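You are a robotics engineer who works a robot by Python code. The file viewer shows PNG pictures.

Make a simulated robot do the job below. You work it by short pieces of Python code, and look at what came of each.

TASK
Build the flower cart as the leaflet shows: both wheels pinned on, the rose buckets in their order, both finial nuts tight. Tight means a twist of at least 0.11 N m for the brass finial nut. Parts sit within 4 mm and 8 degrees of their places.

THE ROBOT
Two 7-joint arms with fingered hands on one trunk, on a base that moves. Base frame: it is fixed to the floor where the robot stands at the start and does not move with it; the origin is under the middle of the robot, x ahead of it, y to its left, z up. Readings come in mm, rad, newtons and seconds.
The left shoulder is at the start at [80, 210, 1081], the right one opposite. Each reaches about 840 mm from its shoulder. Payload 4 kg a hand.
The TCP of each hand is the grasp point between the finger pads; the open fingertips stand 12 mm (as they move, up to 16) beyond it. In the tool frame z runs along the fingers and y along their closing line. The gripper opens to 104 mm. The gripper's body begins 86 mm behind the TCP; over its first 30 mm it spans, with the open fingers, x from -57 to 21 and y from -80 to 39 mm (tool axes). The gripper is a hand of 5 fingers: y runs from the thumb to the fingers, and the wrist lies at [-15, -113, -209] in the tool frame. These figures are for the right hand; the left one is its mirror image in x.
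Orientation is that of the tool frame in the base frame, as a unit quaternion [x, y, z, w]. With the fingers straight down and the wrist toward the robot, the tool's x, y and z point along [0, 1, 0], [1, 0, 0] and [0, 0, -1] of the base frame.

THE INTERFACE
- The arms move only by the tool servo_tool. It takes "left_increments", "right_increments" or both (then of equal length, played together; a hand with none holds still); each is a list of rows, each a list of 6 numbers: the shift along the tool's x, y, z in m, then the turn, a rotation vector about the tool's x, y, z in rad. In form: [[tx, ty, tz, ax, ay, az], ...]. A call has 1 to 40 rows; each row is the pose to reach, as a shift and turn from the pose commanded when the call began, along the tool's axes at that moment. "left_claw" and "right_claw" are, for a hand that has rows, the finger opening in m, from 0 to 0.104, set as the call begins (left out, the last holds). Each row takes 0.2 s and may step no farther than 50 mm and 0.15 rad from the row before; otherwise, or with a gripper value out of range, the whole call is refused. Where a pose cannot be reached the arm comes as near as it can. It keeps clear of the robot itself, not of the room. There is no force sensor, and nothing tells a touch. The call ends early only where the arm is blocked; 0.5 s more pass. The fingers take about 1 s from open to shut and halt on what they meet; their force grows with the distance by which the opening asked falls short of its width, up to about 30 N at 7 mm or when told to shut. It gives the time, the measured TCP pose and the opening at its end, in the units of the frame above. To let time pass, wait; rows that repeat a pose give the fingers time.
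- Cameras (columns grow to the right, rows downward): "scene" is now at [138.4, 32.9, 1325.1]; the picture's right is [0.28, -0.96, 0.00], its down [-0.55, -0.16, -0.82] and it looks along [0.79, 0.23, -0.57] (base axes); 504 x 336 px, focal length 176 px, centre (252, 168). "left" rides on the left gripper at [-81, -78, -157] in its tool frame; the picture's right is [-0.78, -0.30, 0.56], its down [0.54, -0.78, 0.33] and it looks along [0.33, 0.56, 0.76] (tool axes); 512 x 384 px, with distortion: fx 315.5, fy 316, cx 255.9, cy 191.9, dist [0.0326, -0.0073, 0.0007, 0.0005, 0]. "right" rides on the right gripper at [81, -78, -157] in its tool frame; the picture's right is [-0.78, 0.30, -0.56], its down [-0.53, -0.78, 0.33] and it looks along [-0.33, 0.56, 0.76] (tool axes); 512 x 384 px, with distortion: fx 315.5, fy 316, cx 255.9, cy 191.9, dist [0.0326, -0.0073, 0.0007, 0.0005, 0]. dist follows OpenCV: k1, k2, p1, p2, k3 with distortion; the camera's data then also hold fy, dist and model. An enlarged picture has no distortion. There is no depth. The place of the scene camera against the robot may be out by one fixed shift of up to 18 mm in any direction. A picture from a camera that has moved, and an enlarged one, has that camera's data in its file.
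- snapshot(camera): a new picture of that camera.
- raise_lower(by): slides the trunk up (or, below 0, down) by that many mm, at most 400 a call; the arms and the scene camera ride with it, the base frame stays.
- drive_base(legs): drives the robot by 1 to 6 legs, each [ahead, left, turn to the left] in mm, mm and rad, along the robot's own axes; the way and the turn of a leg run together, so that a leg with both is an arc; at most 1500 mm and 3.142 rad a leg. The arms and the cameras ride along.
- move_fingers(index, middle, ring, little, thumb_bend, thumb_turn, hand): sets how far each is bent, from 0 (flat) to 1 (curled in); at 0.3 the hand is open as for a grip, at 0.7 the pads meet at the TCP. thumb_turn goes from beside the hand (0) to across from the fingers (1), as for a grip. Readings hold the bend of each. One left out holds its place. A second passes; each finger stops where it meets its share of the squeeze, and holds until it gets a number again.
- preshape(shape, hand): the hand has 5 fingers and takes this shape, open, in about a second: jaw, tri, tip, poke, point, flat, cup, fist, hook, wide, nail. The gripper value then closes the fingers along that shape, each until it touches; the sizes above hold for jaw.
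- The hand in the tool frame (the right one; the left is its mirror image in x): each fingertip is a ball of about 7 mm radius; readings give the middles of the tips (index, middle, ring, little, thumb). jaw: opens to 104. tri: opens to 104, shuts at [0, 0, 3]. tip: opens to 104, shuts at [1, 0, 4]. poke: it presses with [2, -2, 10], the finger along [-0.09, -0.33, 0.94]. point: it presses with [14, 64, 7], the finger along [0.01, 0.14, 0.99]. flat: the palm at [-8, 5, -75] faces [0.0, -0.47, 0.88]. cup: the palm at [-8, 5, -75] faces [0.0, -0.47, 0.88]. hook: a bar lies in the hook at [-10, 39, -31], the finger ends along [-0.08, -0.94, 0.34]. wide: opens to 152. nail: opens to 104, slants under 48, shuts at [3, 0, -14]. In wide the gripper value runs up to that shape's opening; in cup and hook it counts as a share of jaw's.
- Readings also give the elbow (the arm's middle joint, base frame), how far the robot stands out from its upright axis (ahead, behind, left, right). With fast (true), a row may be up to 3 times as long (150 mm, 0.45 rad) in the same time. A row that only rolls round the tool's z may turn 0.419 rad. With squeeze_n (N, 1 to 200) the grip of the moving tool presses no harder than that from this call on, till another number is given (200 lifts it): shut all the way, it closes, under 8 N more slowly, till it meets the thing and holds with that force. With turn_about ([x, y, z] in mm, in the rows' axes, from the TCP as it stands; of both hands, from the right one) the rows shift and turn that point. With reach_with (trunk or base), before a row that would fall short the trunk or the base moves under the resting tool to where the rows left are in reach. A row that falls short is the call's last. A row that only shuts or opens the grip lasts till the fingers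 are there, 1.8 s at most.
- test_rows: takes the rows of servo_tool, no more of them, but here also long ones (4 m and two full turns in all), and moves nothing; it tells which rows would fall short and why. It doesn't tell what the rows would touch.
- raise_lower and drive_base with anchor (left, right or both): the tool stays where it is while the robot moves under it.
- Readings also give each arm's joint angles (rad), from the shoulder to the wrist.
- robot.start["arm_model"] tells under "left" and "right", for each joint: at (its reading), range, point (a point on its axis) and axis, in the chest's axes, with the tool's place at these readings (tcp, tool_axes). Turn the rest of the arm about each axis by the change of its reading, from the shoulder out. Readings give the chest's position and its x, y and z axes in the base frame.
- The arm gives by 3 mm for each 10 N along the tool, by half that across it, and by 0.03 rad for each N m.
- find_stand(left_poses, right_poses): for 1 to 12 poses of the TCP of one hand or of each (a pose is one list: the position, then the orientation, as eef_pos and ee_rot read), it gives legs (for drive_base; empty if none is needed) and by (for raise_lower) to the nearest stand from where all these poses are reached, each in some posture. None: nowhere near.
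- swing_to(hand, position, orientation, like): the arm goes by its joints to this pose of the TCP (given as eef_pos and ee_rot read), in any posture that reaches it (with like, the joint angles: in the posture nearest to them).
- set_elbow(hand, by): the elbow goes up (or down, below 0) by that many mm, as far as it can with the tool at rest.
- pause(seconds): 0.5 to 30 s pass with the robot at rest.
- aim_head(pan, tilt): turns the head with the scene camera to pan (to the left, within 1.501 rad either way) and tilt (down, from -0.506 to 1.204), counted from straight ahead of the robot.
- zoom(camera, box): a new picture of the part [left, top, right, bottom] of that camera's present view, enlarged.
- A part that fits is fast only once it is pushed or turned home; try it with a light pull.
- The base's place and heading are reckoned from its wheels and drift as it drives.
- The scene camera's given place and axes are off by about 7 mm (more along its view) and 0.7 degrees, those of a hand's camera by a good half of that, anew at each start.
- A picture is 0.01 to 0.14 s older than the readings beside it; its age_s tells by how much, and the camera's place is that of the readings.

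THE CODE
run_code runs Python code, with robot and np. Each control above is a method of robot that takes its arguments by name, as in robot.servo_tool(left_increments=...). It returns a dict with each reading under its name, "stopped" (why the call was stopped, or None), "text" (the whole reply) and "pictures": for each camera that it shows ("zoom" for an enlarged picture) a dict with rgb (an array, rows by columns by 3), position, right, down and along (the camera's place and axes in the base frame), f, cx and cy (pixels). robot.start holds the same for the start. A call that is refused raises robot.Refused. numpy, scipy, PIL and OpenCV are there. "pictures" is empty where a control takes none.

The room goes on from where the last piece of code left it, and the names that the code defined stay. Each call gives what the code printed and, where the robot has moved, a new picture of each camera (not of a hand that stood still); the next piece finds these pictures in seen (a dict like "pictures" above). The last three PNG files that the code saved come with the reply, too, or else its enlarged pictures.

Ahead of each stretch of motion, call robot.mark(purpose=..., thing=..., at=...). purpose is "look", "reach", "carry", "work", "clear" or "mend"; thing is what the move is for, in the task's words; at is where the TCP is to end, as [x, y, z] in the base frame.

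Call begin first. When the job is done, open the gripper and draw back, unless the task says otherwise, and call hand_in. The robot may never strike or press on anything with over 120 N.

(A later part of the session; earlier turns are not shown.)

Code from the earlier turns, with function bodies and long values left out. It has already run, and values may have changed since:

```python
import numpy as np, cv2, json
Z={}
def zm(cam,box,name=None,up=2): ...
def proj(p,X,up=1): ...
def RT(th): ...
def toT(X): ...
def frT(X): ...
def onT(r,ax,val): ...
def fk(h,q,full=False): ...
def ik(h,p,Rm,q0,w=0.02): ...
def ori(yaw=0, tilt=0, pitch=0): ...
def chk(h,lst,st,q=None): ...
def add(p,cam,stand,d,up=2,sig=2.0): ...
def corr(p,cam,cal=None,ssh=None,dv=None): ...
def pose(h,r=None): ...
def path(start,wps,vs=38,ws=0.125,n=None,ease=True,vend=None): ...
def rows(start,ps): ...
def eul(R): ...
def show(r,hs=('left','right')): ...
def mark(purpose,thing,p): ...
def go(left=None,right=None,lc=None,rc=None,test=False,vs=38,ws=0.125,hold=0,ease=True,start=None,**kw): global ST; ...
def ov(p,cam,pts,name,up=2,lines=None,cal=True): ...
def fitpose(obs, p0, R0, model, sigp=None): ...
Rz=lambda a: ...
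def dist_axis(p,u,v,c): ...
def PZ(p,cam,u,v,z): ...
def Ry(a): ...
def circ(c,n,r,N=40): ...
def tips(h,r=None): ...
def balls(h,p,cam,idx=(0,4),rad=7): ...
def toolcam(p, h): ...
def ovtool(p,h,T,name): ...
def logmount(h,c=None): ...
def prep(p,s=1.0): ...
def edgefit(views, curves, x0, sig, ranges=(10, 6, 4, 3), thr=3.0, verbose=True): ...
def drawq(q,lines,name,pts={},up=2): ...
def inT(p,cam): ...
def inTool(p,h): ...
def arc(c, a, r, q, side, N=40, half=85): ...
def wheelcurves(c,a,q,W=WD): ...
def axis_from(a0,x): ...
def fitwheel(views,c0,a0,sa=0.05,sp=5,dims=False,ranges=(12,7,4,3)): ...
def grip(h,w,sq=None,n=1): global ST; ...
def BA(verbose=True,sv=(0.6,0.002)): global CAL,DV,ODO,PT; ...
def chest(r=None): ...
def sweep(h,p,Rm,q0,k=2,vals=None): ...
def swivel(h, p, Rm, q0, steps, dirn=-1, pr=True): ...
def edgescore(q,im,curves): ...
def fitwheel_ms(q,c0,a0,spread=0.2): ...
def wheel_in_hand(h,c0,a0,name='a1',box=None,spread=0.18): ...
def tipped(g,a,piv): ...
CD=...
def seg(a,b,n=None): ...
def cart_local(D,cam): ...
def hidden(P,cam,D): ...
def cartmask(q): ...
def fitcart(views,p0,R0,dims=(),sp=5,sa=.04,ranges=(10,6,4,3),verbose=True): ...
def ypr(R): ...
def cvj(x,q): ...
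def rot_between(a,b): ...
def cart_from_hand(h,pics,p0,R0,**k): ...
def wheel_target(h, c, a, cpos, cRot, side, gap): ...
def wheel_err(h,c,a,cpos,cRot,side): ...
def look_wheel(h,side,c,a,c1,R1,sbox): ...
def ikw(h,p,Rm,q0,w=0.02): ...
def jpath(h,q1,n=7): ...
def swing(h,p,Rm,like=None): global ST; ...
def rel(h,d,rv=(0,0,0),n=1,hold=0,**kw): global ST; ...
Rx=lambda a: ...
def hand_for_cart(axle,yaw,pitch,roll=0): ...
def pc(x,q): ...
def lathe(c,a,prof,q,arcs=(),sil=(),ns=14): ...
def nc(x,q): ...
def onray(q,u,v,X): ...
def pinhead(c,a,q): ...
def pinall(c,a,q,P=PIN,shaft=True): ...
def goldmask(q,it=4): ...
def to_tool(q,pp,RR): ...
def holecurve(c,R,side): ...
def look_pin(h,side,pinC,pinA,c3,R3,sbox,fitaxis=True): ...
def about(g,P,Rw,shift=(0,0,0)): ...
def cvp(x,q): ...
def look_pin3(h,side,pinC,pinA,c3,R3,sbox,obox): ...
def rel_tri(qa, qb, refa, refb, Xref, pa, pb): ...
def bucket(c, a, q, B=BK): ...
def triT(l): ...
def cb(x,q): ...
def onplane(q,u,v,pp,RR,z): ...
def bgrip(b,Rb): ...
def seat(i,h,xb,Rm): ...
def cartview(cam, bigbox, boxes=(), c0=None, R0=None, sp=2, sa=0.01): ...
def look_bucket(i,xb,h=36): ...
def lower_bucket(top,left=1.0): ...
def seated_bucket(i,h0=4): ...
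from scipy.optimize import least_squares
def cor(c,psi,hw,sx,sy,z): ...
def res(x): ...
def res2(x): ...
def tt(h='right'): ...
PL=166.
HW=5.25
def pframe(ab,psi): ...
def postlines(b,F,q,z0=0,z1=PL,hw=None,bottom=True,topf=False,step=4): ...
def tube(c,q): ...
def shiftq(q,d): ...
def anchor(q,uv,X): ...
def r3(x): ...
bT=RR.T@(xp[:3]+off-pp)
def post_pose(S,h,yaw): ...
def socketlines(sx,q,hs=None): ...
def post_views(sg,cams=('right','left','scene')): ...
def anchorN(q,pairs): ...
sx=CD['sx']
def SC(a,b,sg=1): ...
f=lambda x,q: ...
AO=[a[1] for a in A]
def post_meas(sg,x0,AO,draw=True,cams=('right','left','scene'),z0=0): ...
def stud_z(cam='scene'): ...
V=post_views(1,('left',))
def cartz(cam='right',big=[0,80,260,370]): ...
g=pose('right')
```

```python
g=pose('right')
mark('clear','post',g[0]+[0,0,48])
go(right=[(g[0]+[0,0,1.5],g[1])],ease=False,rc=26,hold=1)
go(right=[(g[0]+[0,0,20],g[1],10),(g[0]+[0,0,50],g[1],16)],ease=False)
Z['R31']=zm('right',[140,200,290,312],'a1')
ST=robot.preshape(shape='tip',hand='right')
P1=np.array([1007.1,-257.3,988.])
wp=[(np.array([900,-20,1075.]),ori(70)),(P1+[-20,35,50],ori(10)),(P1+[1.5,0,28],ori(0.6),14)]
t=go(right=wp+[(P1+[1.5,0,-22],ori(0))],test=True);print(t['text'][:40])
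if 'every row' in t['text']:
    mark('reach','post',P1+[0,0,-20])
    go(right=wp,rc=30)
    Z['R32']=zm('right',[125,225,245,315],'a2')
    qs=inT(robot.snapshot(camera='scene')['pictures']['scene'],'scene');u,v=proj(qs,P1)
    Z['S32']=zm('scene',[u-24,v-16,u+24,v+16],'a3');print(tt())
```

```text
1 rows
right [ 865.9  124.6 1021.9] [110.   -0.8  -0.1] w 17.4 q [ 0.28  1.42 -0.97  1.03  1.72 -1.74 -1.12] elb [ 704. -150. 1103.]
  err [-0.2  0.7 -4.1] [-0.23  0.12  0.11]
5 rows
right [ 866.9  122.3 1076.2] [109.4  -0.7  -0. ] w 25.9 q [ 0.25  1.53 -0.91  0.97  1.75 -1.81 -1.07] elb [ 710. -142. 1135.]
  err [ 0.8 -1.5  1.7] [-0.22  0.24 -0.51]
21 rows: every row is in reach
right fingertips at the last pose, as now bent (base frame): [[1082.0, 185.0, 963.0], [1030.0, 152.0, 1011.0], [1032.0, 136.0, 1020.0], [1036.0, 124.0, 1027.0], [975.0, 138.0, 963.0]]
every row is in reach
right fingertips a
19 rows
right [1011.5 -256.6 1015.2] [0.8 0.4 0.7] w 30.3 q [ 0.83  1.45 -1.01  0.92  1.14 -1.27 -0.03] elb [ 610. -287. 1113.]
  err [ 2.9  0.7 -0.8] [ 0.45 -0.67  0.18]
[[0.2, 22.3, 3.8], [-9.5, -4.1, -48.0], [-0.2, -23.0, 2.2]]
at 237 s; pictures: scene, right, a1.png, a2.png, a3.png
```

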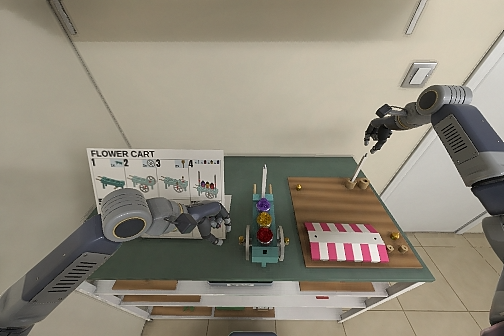

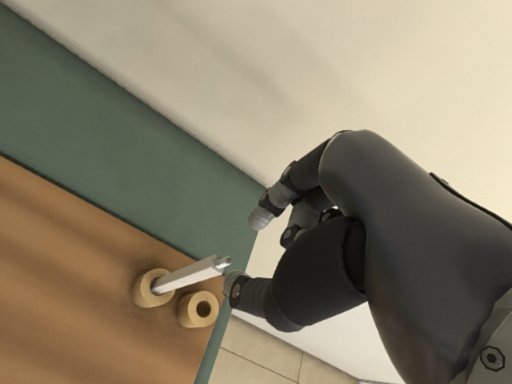

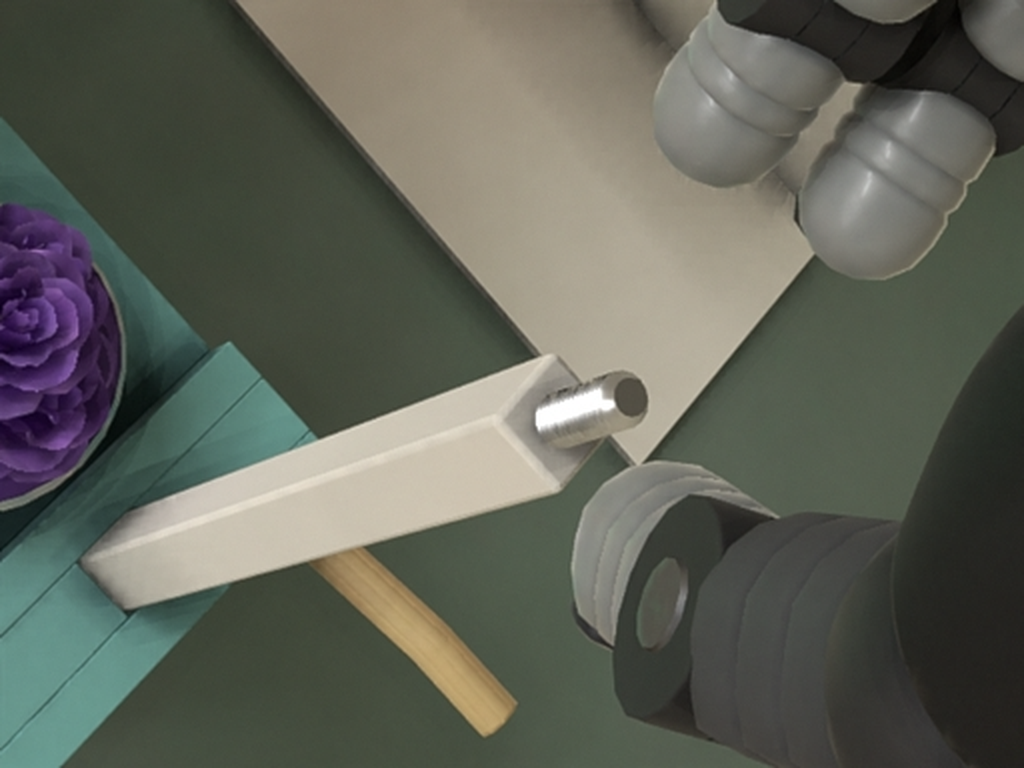

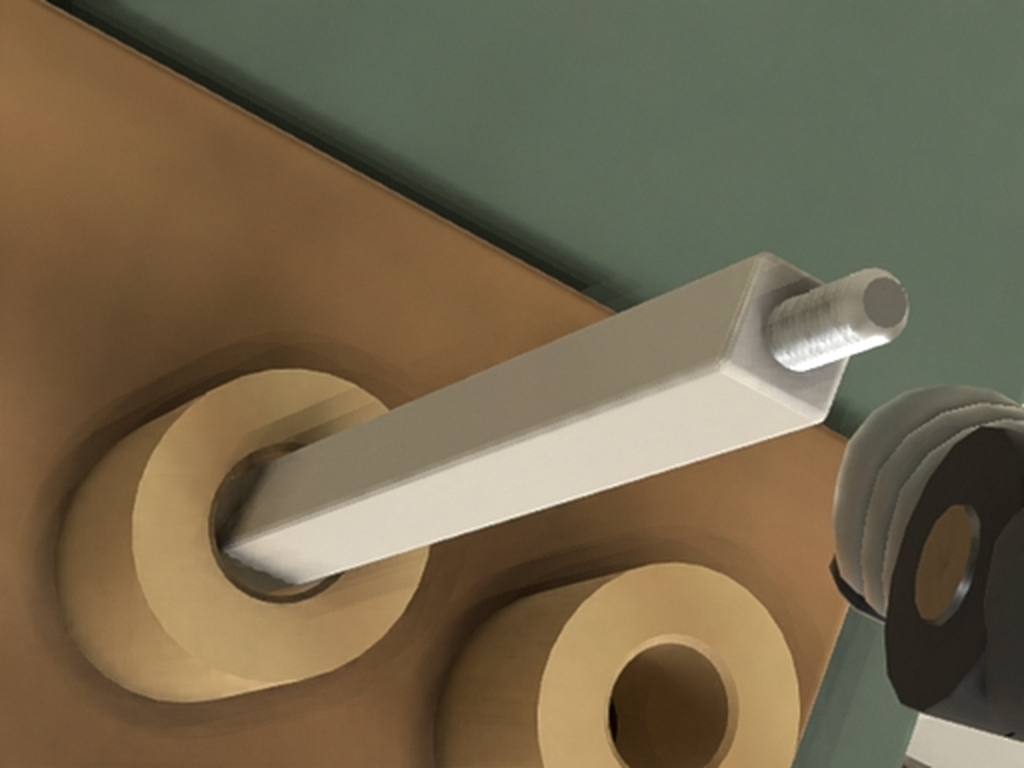

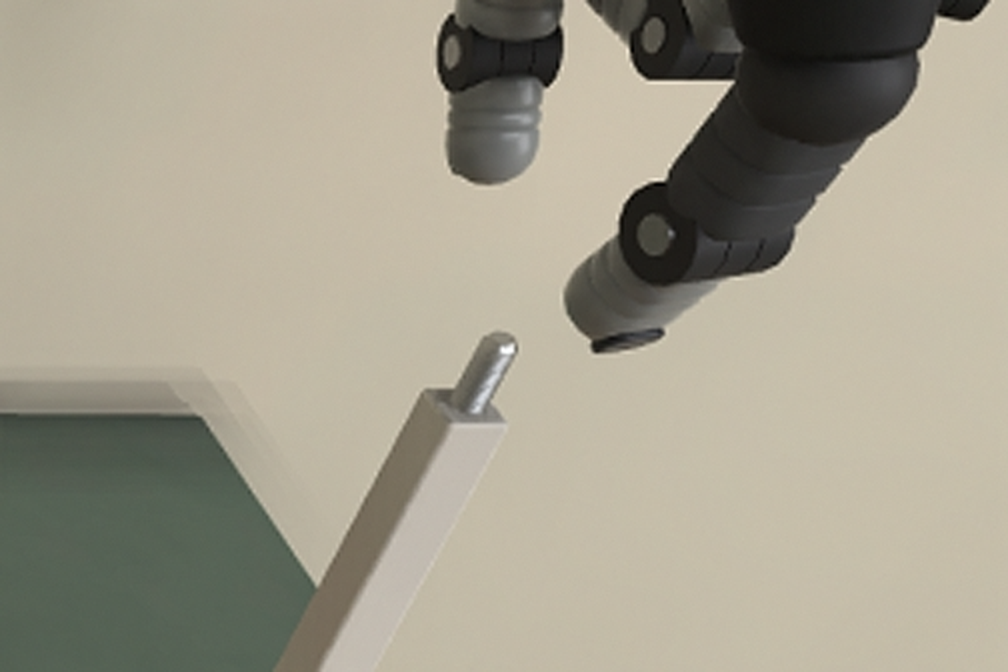

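```python
g=pose('right');d=g[1]@np.array([-3.2,-.8,0]);d[2]=0
go(right=[(g[0]+d+[0,0,-14],ori(.8,0.2,.3),14),(g[0]+d+[0,0,-47.4],ori(.8,0.2,.3),14)],rc=24)
print(tt())
Z['R33']=zm('right',[190,180,300,310],'a1')
qs=inT(robot.snapshot(camera='scene')['pictures']['scene'],'scene');u,v=proj(qs,P1-[0,0,20])
Z['S33']=zm('scene',[u-24,v-16,u+24,v+16],'a2')
```

```text
5 rows
right [1006.8 -258.3  968.1] [ 0.7 -0.2 -0. ] w 23.1 q [ 0.85  1.36 -1.03  0.94  1.09 -1.21 -0.04] elb [ 606. -284. 1084.]
  err [-3.9  1.5  0.3] [-0.36  0.33 -0.12]
[[-0.2, 18.4, 4.0], [-9.3, -4.4, -47.2], [0.5, -20.0, 3.1]]
at 238 s; pictures: scene, right, a1.png, a2.png
```

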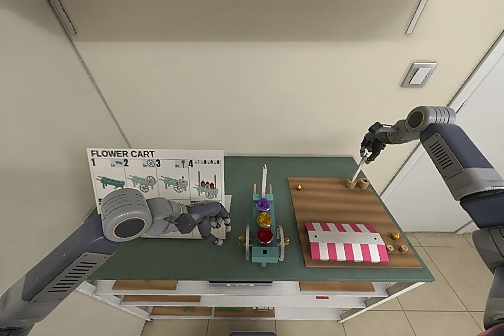

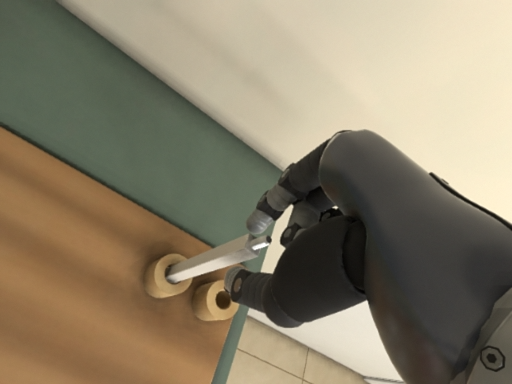

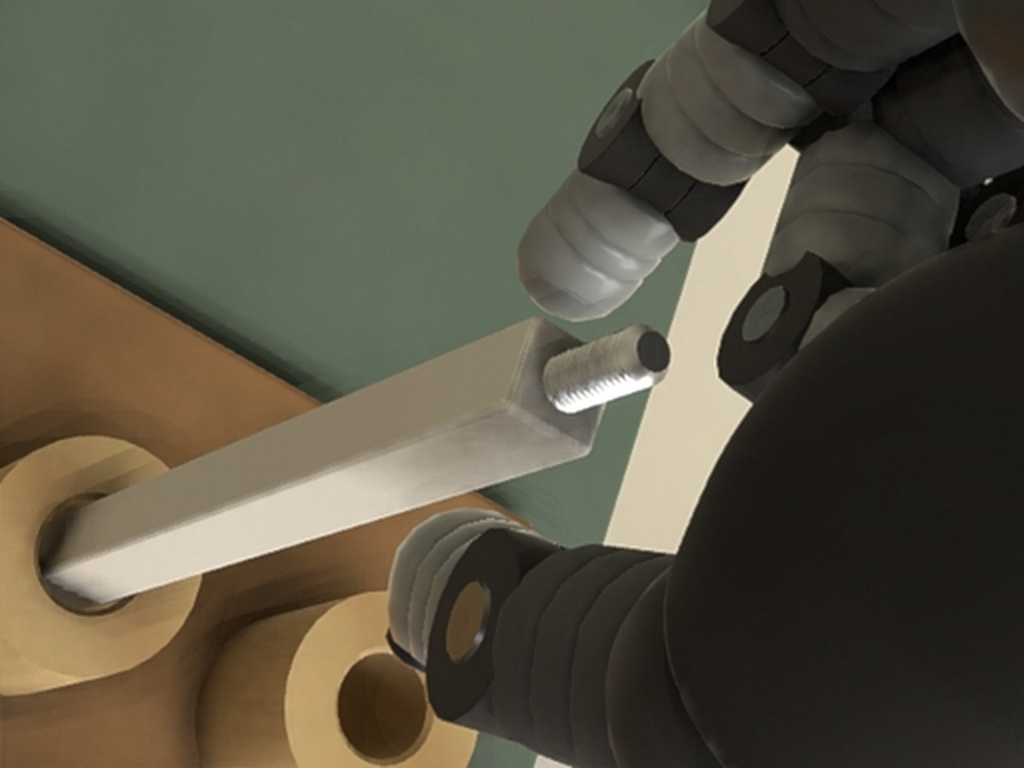

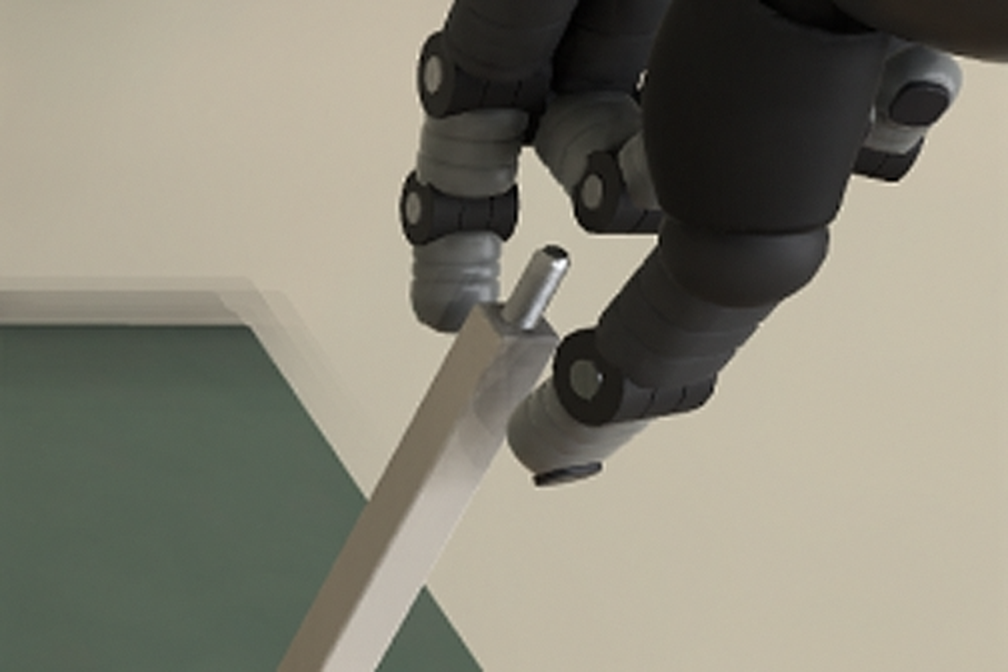

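```python
g=pose('right');d=g[1]@np.array([1.2,1.8,0])
go(right=[(g[0]+d,g[1])],ease=False,rc=0,squeeze_n=8,hold=7);print(tt())
Z['R34']=zm('right',[140,200,290,312],'a1')
```

```text
1 rows
right [1009.5 -257.3  967.3] [ 0.7 -0.2 -0. ] w 8.2 q [ 0.84  1.36 -1.03  0.93  1.09 -1.2  -0.04] elb [ 606. -285. 1086.]
  err [ 0.9 -0.2 -0.8] [0. 0. 0.]
[[0.9, 11.2, 4.3], [-8.6, -3.6, -56.8], [0.1, -9.7, 3.6]]
at 240 s; pictures: scene, right, a1.png
```

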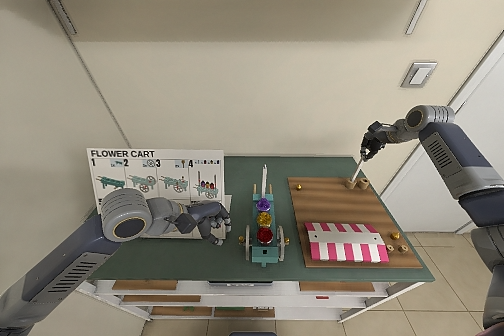

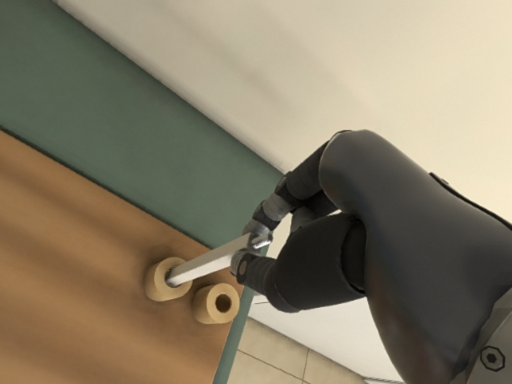

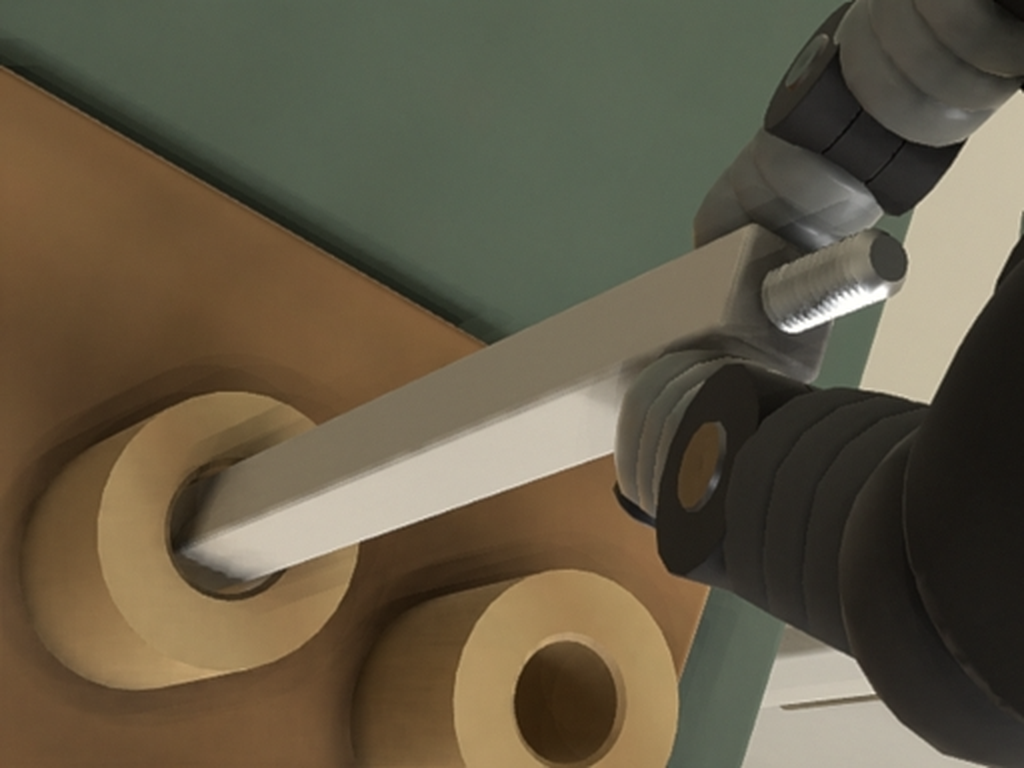

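```python
g=pose('right')
c3=np.array([778.3,124.2,894.6]);R3=Rz(np.radians(.15)) if abs(Rz(1)[0,0]-np.cos(1))<1e-6 else Rz(.15)
SB=c3+R3@[sx,0,0];SF=c3+R3@[-sx,0,0]
mark('carry','post',SF+[0,0,130])
go(right=[(g[0]+[0,0,16],g[1],8),(g[0]+[0,0,50],g[1],14)],ease=False);print(tt())
Z['R35']=zm('right',[140,200,290,312],'a1')
qs=inT(robot.snapshot(camera='scene')['pictures']['scene'],'scene');u,v=proj(qs,P1-[0,0,40])
Z['S35']=zm('scene',[u-42,v-28,u+42,v+28],'a2')
```

```text
5 rows
right [1008.5 -257.8 1016.8] [ 0.7 -0.2 -0. ] w 8.2 q [ 0.83  1.46 -1.01  0.91  1.13 -1.28 -0.04] elb [ 616. -286. 1117.]
  err [-1.  -0.6 -0.5] [0. 0. 0.]
[[0.9, 11.2, 4.3], [-8.6, -1.7, -59.0], [0.1, -9.7, 3.6]]
at 242 s; pictures: scene, right, a1.png, a2.png
```

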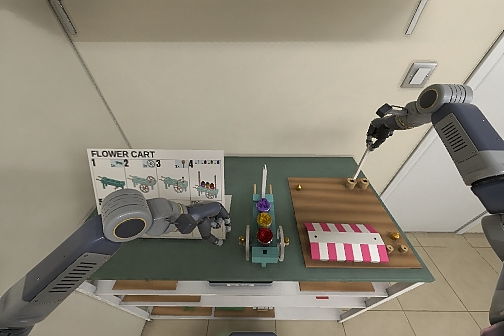

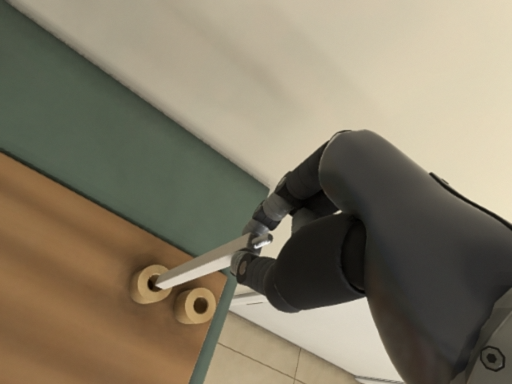

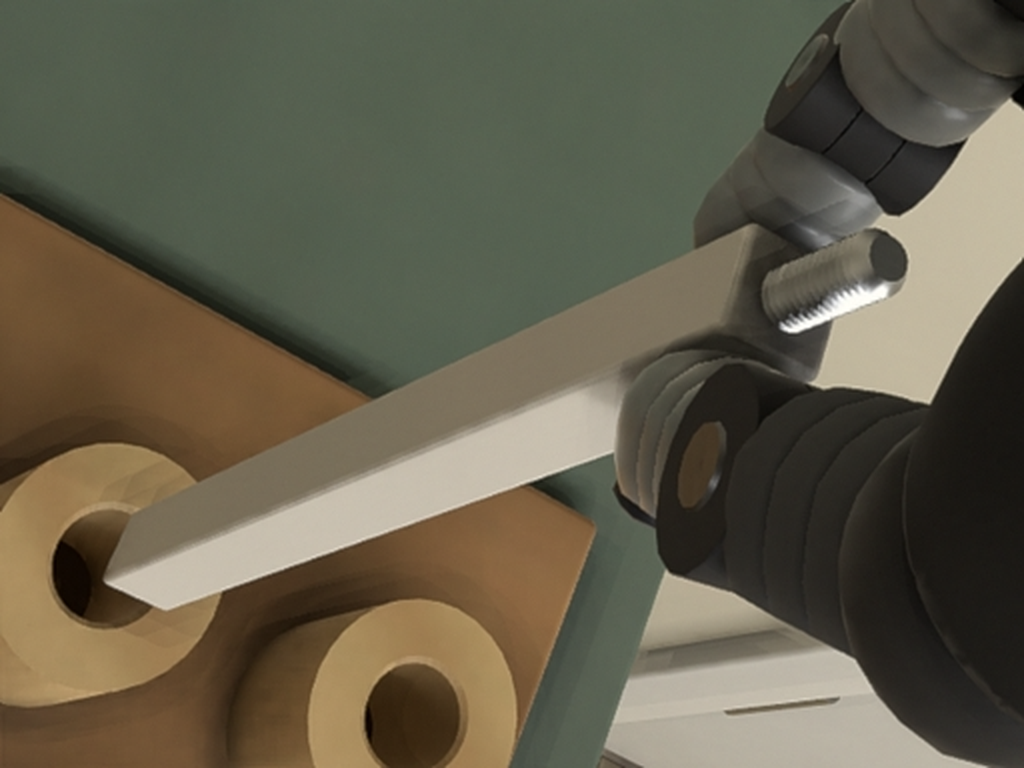

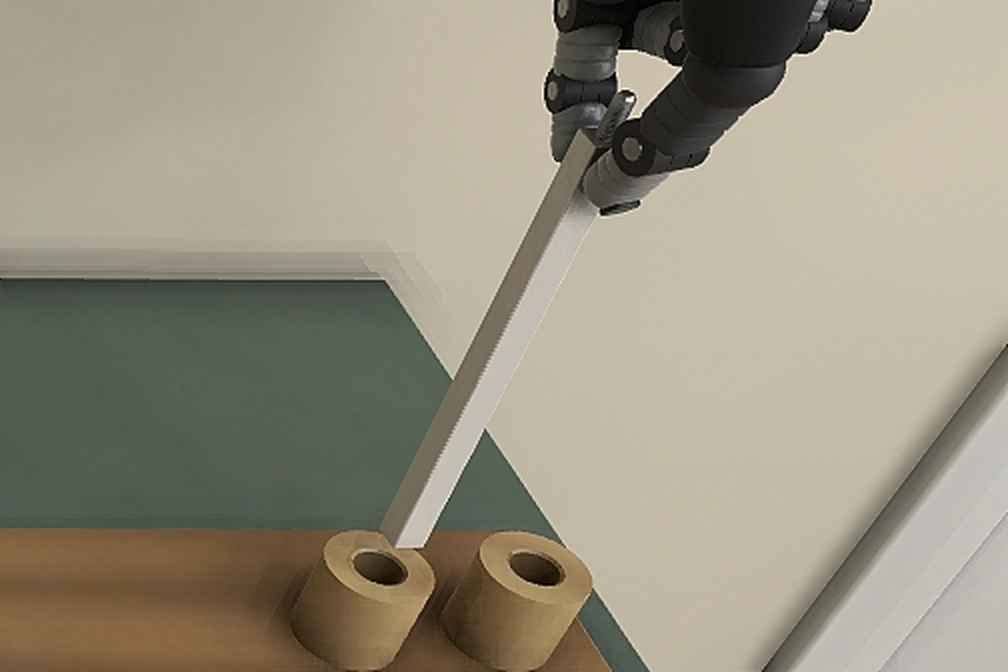

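```python
pp,RR=pose('right')
qa0=inT(Z['R35'],'right');qs=inT(Z['S35'],'scene')
H1=np.array([1007.1,-258.3,843.5]);qa=anchor(qa0,(106,566),H1);qs=anchor(qs,(379,567),H1)
def r3(x):
    b=x[:3];F=pframe(x[3:5],x[5]);r=[]
    for q,l,uv in ((qa,(-HW,HW,0),(102,581)),(qa,(-HW,-HW,0),(166,611)),(qa,(HW,HW,0),(134,515)),(qa,(0,0,PL+15),(888,258)),(qa,(HW,HW,PL),(753,222)),(qs,(-HW,HW,0),(395,549)),(qs,(-HW,-HW,0),(425,548)),(qs,(0,0,PL+15),(628,93))):
        r.extend(proj(q,b+F@l,2)-uv)
    return r
s=least_squares(r3,[1007,-258,858,0,0,0]);print(s.x,np.degrees(s.x[3:]),np.round(s.fun,1))
xp=s.x;off=qa0['position']-qa['position']
bT=RR.T@(xp[:3]+off-pp);FT=RR.T@pframe(xp[3:5],xp[5]);print(bT)
pe,Re=post_pose(SF,9,90.2);print(pe,eul(Re))
wp=[(np.array([975,-245,1040.]),ori(6),22),(np.array([880,-170,1072.]),ori(30)),(np.array([730,0,1082.]),ori(72)),(pe+[2,-14,13],Re,22),(pe,Re,8)]
t=go(right=wp+[(pe-[0,0,42],Re)],test=True);print(t['text'][:40])
if 'every row' in t['text']:
    go(right=wp,vs=34,ws=.11);print(tt())
```

```text
[1006.91 -260.52  857.94    0.02    0.01    0.04] [0.97 0.58 2.32] [-0.   1.4  1.5  0.9 -0.3 -1.4 -1.   0.7  0.5 -1.2 -1.6  0.4 -1.5  0.7  2.  -1. ]
[ -1.92  -1.38 158.9 ]
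[ 684.1   122.74 1062.51] [88.57  0.41  0.95]
22 rows: every row is in reach
right fingertips at the last pose, as now bent (base frame): [[577.0, 391.0, 1018.0], [591.0, 381.0, 1081.0], [608.0, 384.0, 1087.0], [619.0, 389.0, 1092.0], [586.0, 372.0, 1018.0]]
every row is in reach
right fingertips a
22 rows
right [ 685.1  120.9 1063.7] [88.6  0.6  1.1] w 8.2 q [ 0.61  1.39 -0.95  1.96  1.77 -1.56 -0.18] elb [ 655. -234. 1090.]
  err [ 1.  -1.8  1.2] [0.11 0.2  0.07]
[[0.9, 11.2, 4.3], [-8.6, -1.7, -59.0], [0.1, -9.7, 3.6]]
at 247 s; pictures: scene, right
```

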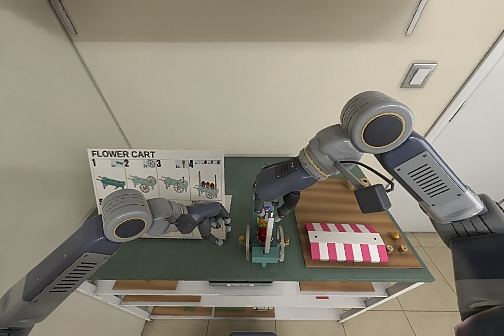

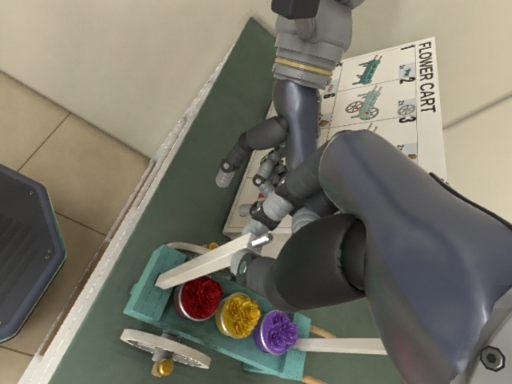

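```python
BIG={'right':[110,230,320,384],'left':[190,40,460,290],'scene':[222,178,312,278]}
def post_views(sg,cams=('right','left','scene')):
    S_=c3+R3@[sg*CD['sx'],0,0];out=[]
    for cam in cams:
        hw={'right':34,'left':46,'scene':20}[cam]
        q0=inT(robot.snapshot(camera=cam)['pictures'][cam],cam)
        u,v=proj(q0,S_+[0,0,10]);hv=hw*(.75 if cam!='scene' else 2/3)
        v=max(v,hv);u=max(u,hw)
        (b,q),cc,Rc=cartview(cam,BIG[cam],([u-hw,v-hv,u+hw,v+hv],));out.append((b,q))
    return out
V=post_views(-1)
for (b,q),n in zip(V,('a1','a2','a3')):drawq(q,socketlines(-sx,q),n)
```

```text
right cart [780.2  125.43 894.29] [-0.07  0.02 -0.1 ]
left cart [778.27 124.83 894.5 ] [-0.02 -0.12  0.04]
scene cart [778.2  124.89 894.61] [ 0.   -0.15  0.23]
at 247 s; pictures: a1.png, a2.png, a3.png
```

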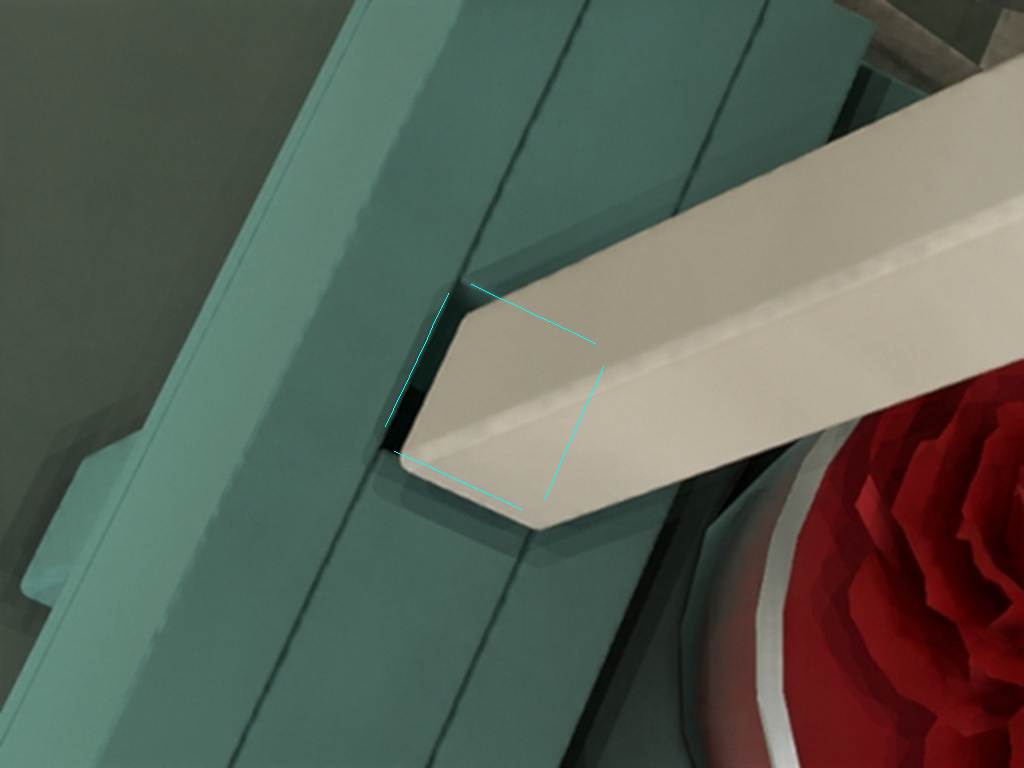

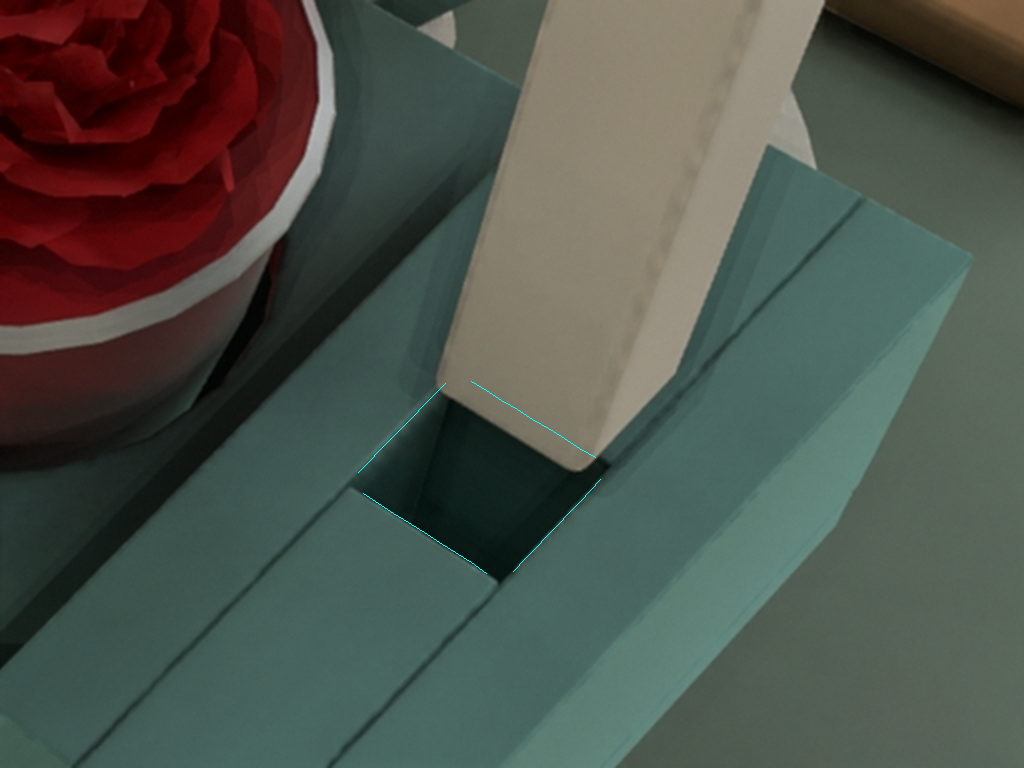

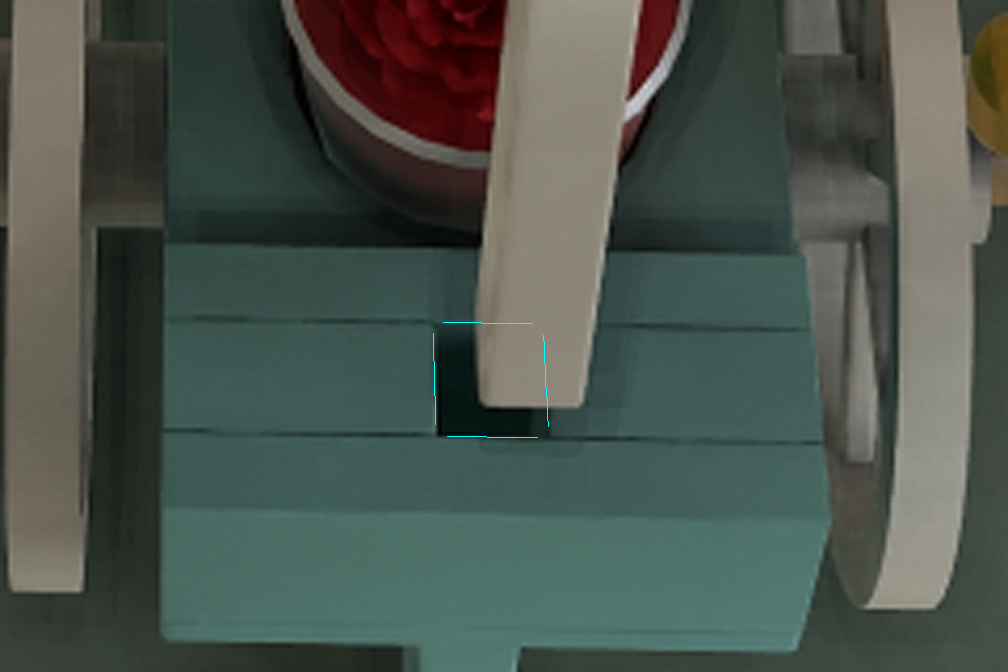

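```python
A=[anchorN(V[0][1],[(SC(-1,1,-1),(460,279)),(SC(-1,-1,-1),(381,449))]),anchorN(V[1][1],[(SC(1,1,-1),(349,486)),(SC(-1,1,-1),(499,583)),(SC(-1,-1,-1),(611,467))]),anchorN(V[2][1],[(SC(-1,1,-1),(437,436)),(SC(-1,-1,-1),(549,438)),(SC(1,1,-1),(434,322))])]
AO=[a[1] for a in A];print(AO);Q=[a[0] for a in A]
obs=[(0,-1,-1,(398,465)),(0,1,-1,(540,531)),(0,-1,1,(464,313)),(1,-1,1,(579,475)),(1,1,1,(437,388)),(1,-1,-1,(678,370)),(2,-1,1,(482,406)),(2,-1,-1,(584,408))]
s=least_squares(lambda x:np.r_[np.concatenate([proj(Q[i],x[:3]+pframe(x[3:5],x[5])@[a*HW,b*HW,0],2)-uv for i,a,b,uv in obs]),x[3:5]*200],[-sx,0,9,0,0,0]);print(s.x+[sx,0,0,0,0,0],np.degrees(s.x[5]),np.round(s.fun,1))
f=lambda x,q:postlines(x[:3],pframe(x[3:5],x[5]),q,0,60,hw=5.25,step=2)
x=edgefit(Q,f,s.x,[.7,.7,.7,.03,.03,.03],(14,8,5,3));print(x+[sx,0,0,0,0,0],np.degrees(x[3:6]))
d=-(x[:3]+s.x[:3])/2+[-sx,0,2.2];print(d)
if np.linalg.norm(d)<12 and abs(x[5])<.05:
    g=pose('right');go(right=[(g[0]+R3@d,g[1],3)],hold=1)
    xp,Q=post_meas(-1,np.r_[-sx,0,2.2,x[3:]],AO)
```

```text
[array([-0.26,  0.18, -0.28]), array([-0.09,  0.09,  0.27]), array([-0.02,  0.08,  0.02])]
[-1.48 -3.6   9.34  0.    0.    0.  ] 0.18801836680388562 [-1.2  0.4  1.4 -0.3  2.6  0.7  1.1  0.4  0.2 -0.2 -0.   0.9  0.9  1.2 -0.5  0.5  0.5  0.5]
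edges 252 inliers 169 med 0.45
[-1.39 -3.4   9.29  0.01  0.   -0.03] [ 0.36  0.2  -1.61]
[ 1.44  3.5  -7.12]
5 rows
right [ 686.2  123.2 1057.3] [88.6  0.6  1.1] w 8.2 q [ 0.61  1.37 -0.97  1.96  1.75 -1.55 -0.18] elb [ 657. -234. 1088.]
  err [-0.4 -1.2  0.7] [0. 0. 0.]
right cart [778.7  125.   893.27] [-0.07  0.05 -0.34]
left cart [778.29 124.9  894.51] [-0.02 -0.14  0.01]
scene cart [778.17 125.   894.72] [ 0.04 -0.12  0.23]
edges 252 inliers 176 med 0.51
foot [-0.26 -0.34  1.76] lean/yaw [ 0.38  0.07 -2.85]
at 249 s; pictures: scene, right, a1.png, a2.png, a3.png
```

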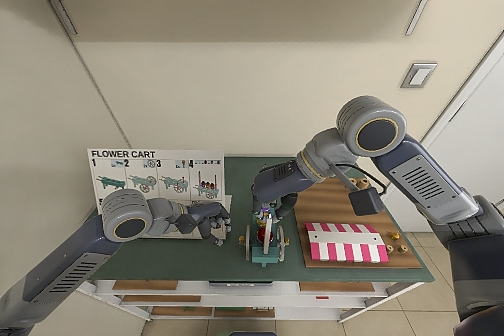

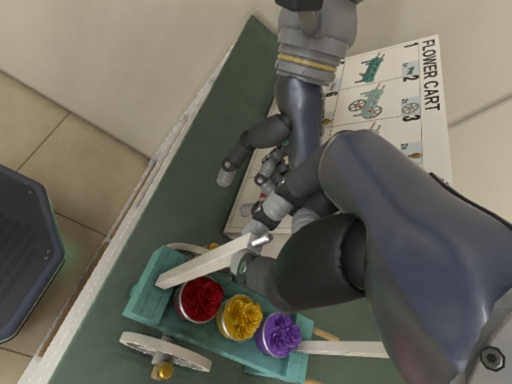

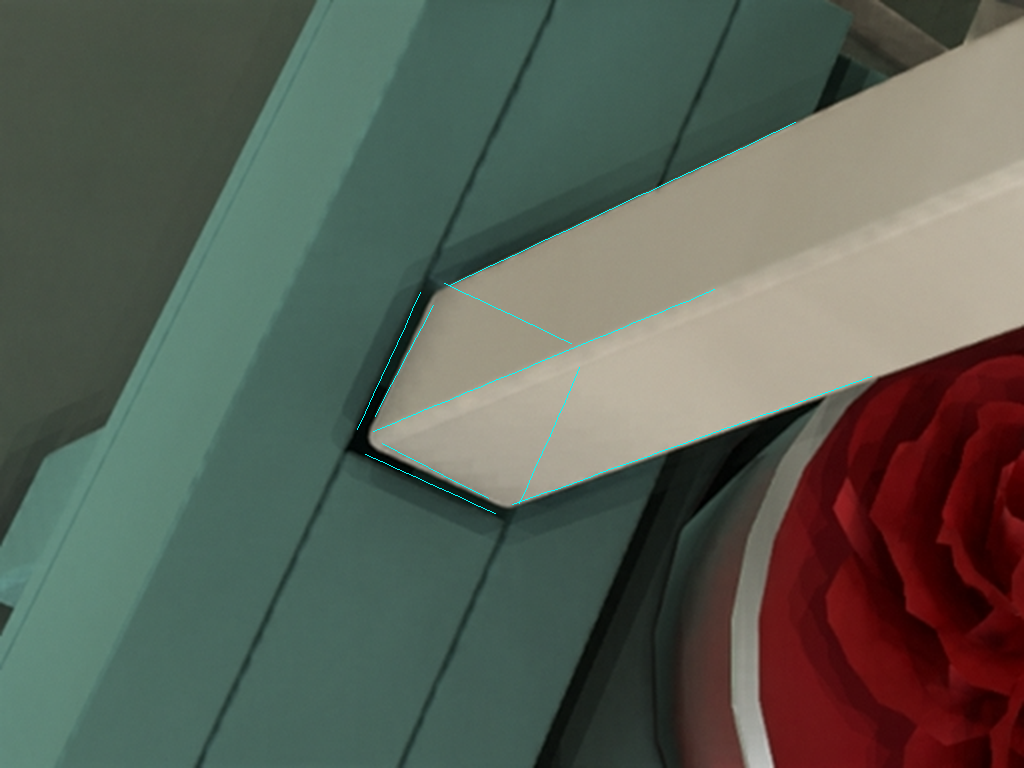

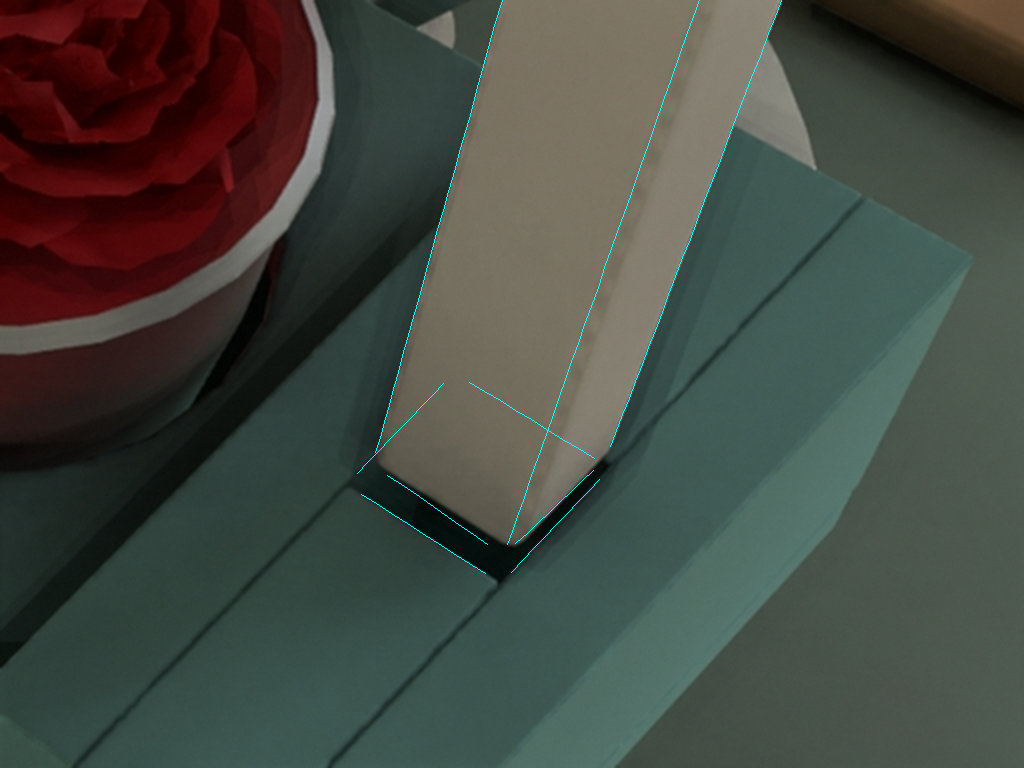

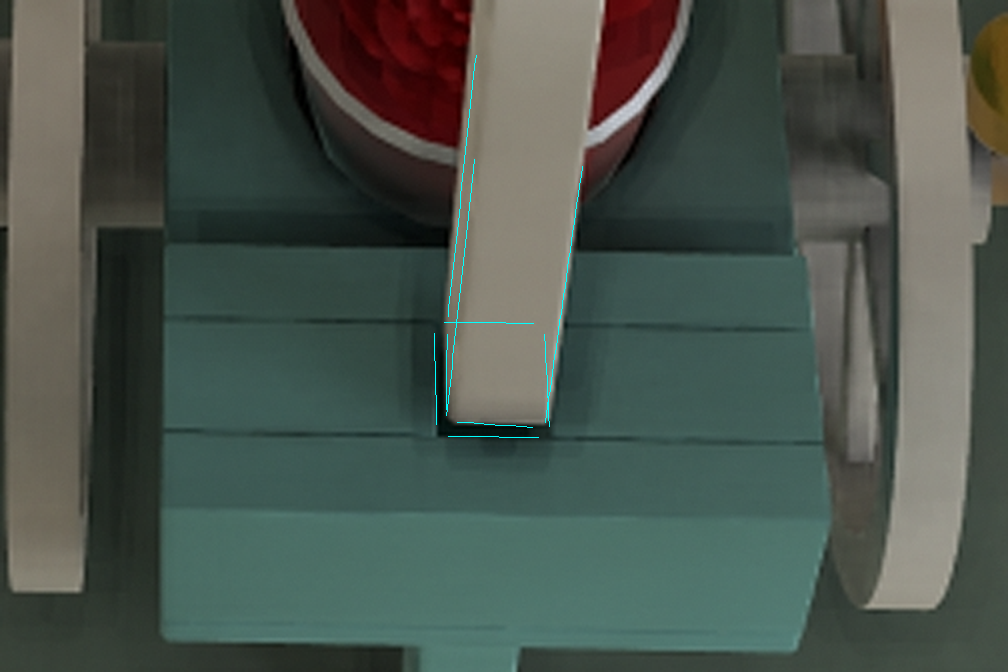

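```python
g=pose('right')
go(right=[(g[0]+[.3,.45,-.3],g[1],3),(g[0]+[.3,.45,-7],g[1],2.3)],ease=False,hold=1);print(tt())
V=post_views(-1,('left',));drawq(V[0][1],socketlines(-sx,V[0][1]),'a2')
Z['R36']=zm('right',[140,200,290,312],'a1')
```

```text
4 rows
right [ 686.6  124.5 1049.5] [88.6  0.5  1.1] w 8.2 q [ 0.61  1.35 -0.98  1.97  1.73 -1.54 -0.19] elb [ 656. -233. 1084.]
  err [ 0.2  0.9 -0.8] [ 0.09 -0.14 -0.  ]
[[0.9, 11.2, 4.3], [-8.6, -1.7, -59.0], [-0.6, -10.1, 3.0]]
left cart [778.17 125.   894.41] [-0.01 -0.17 -0.01]
at 250 s; pictures: scene, right, a2.png, a1.png
```

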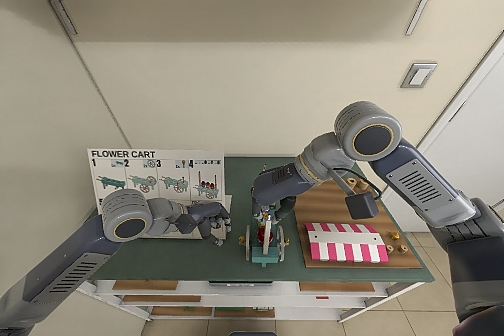

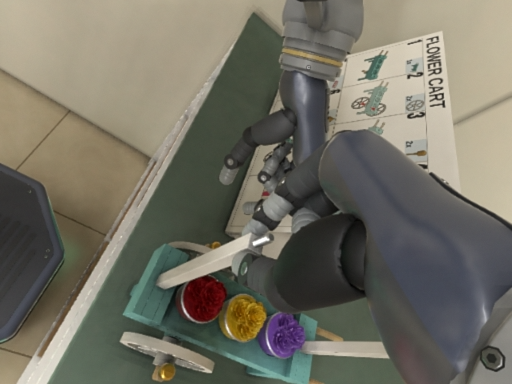

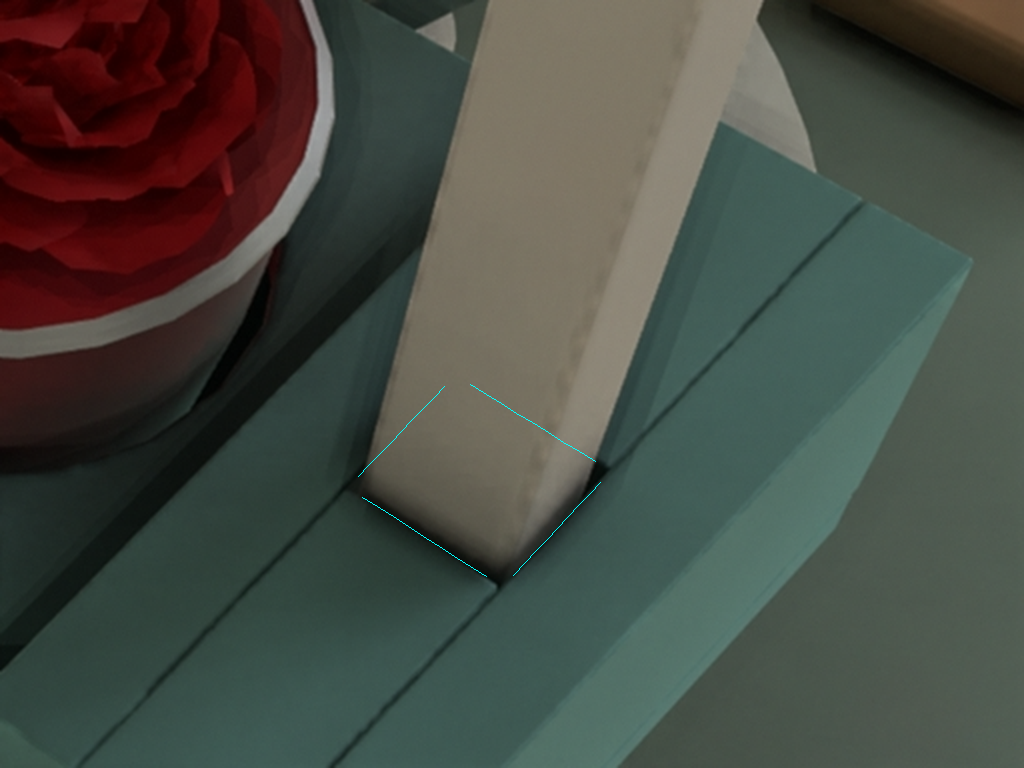

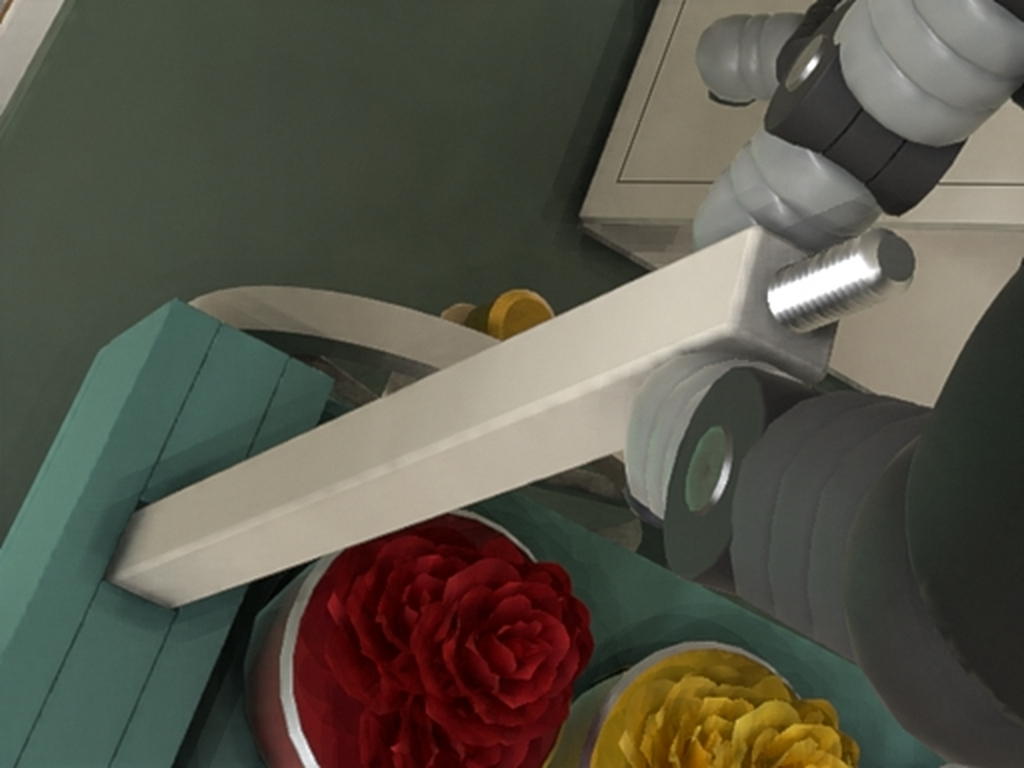

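```python
V=post_views(-1,('right','scene'))
pp,RR=pose('right');_,cc,Rc=cartview('right',BIG['right'],());print(Rc.T@(pp+RR@bT-cc))
drawq(V[0][1],[],'a1');drawq(V[1][1],[],'a2')
```

```text
right cart [779.57 126.27 895.81] [-0.04 -0.13 -0.24]
scene cart [778.26 125.07 894.34] [ 0.05 -0.07  0.25]
right cart [779.43 126.32 895.73] [-0.02 -0.24 -0.32]
[-92.2   -0.04  -4.75]
at 250 s; pictures: a1.png, a2.png
```

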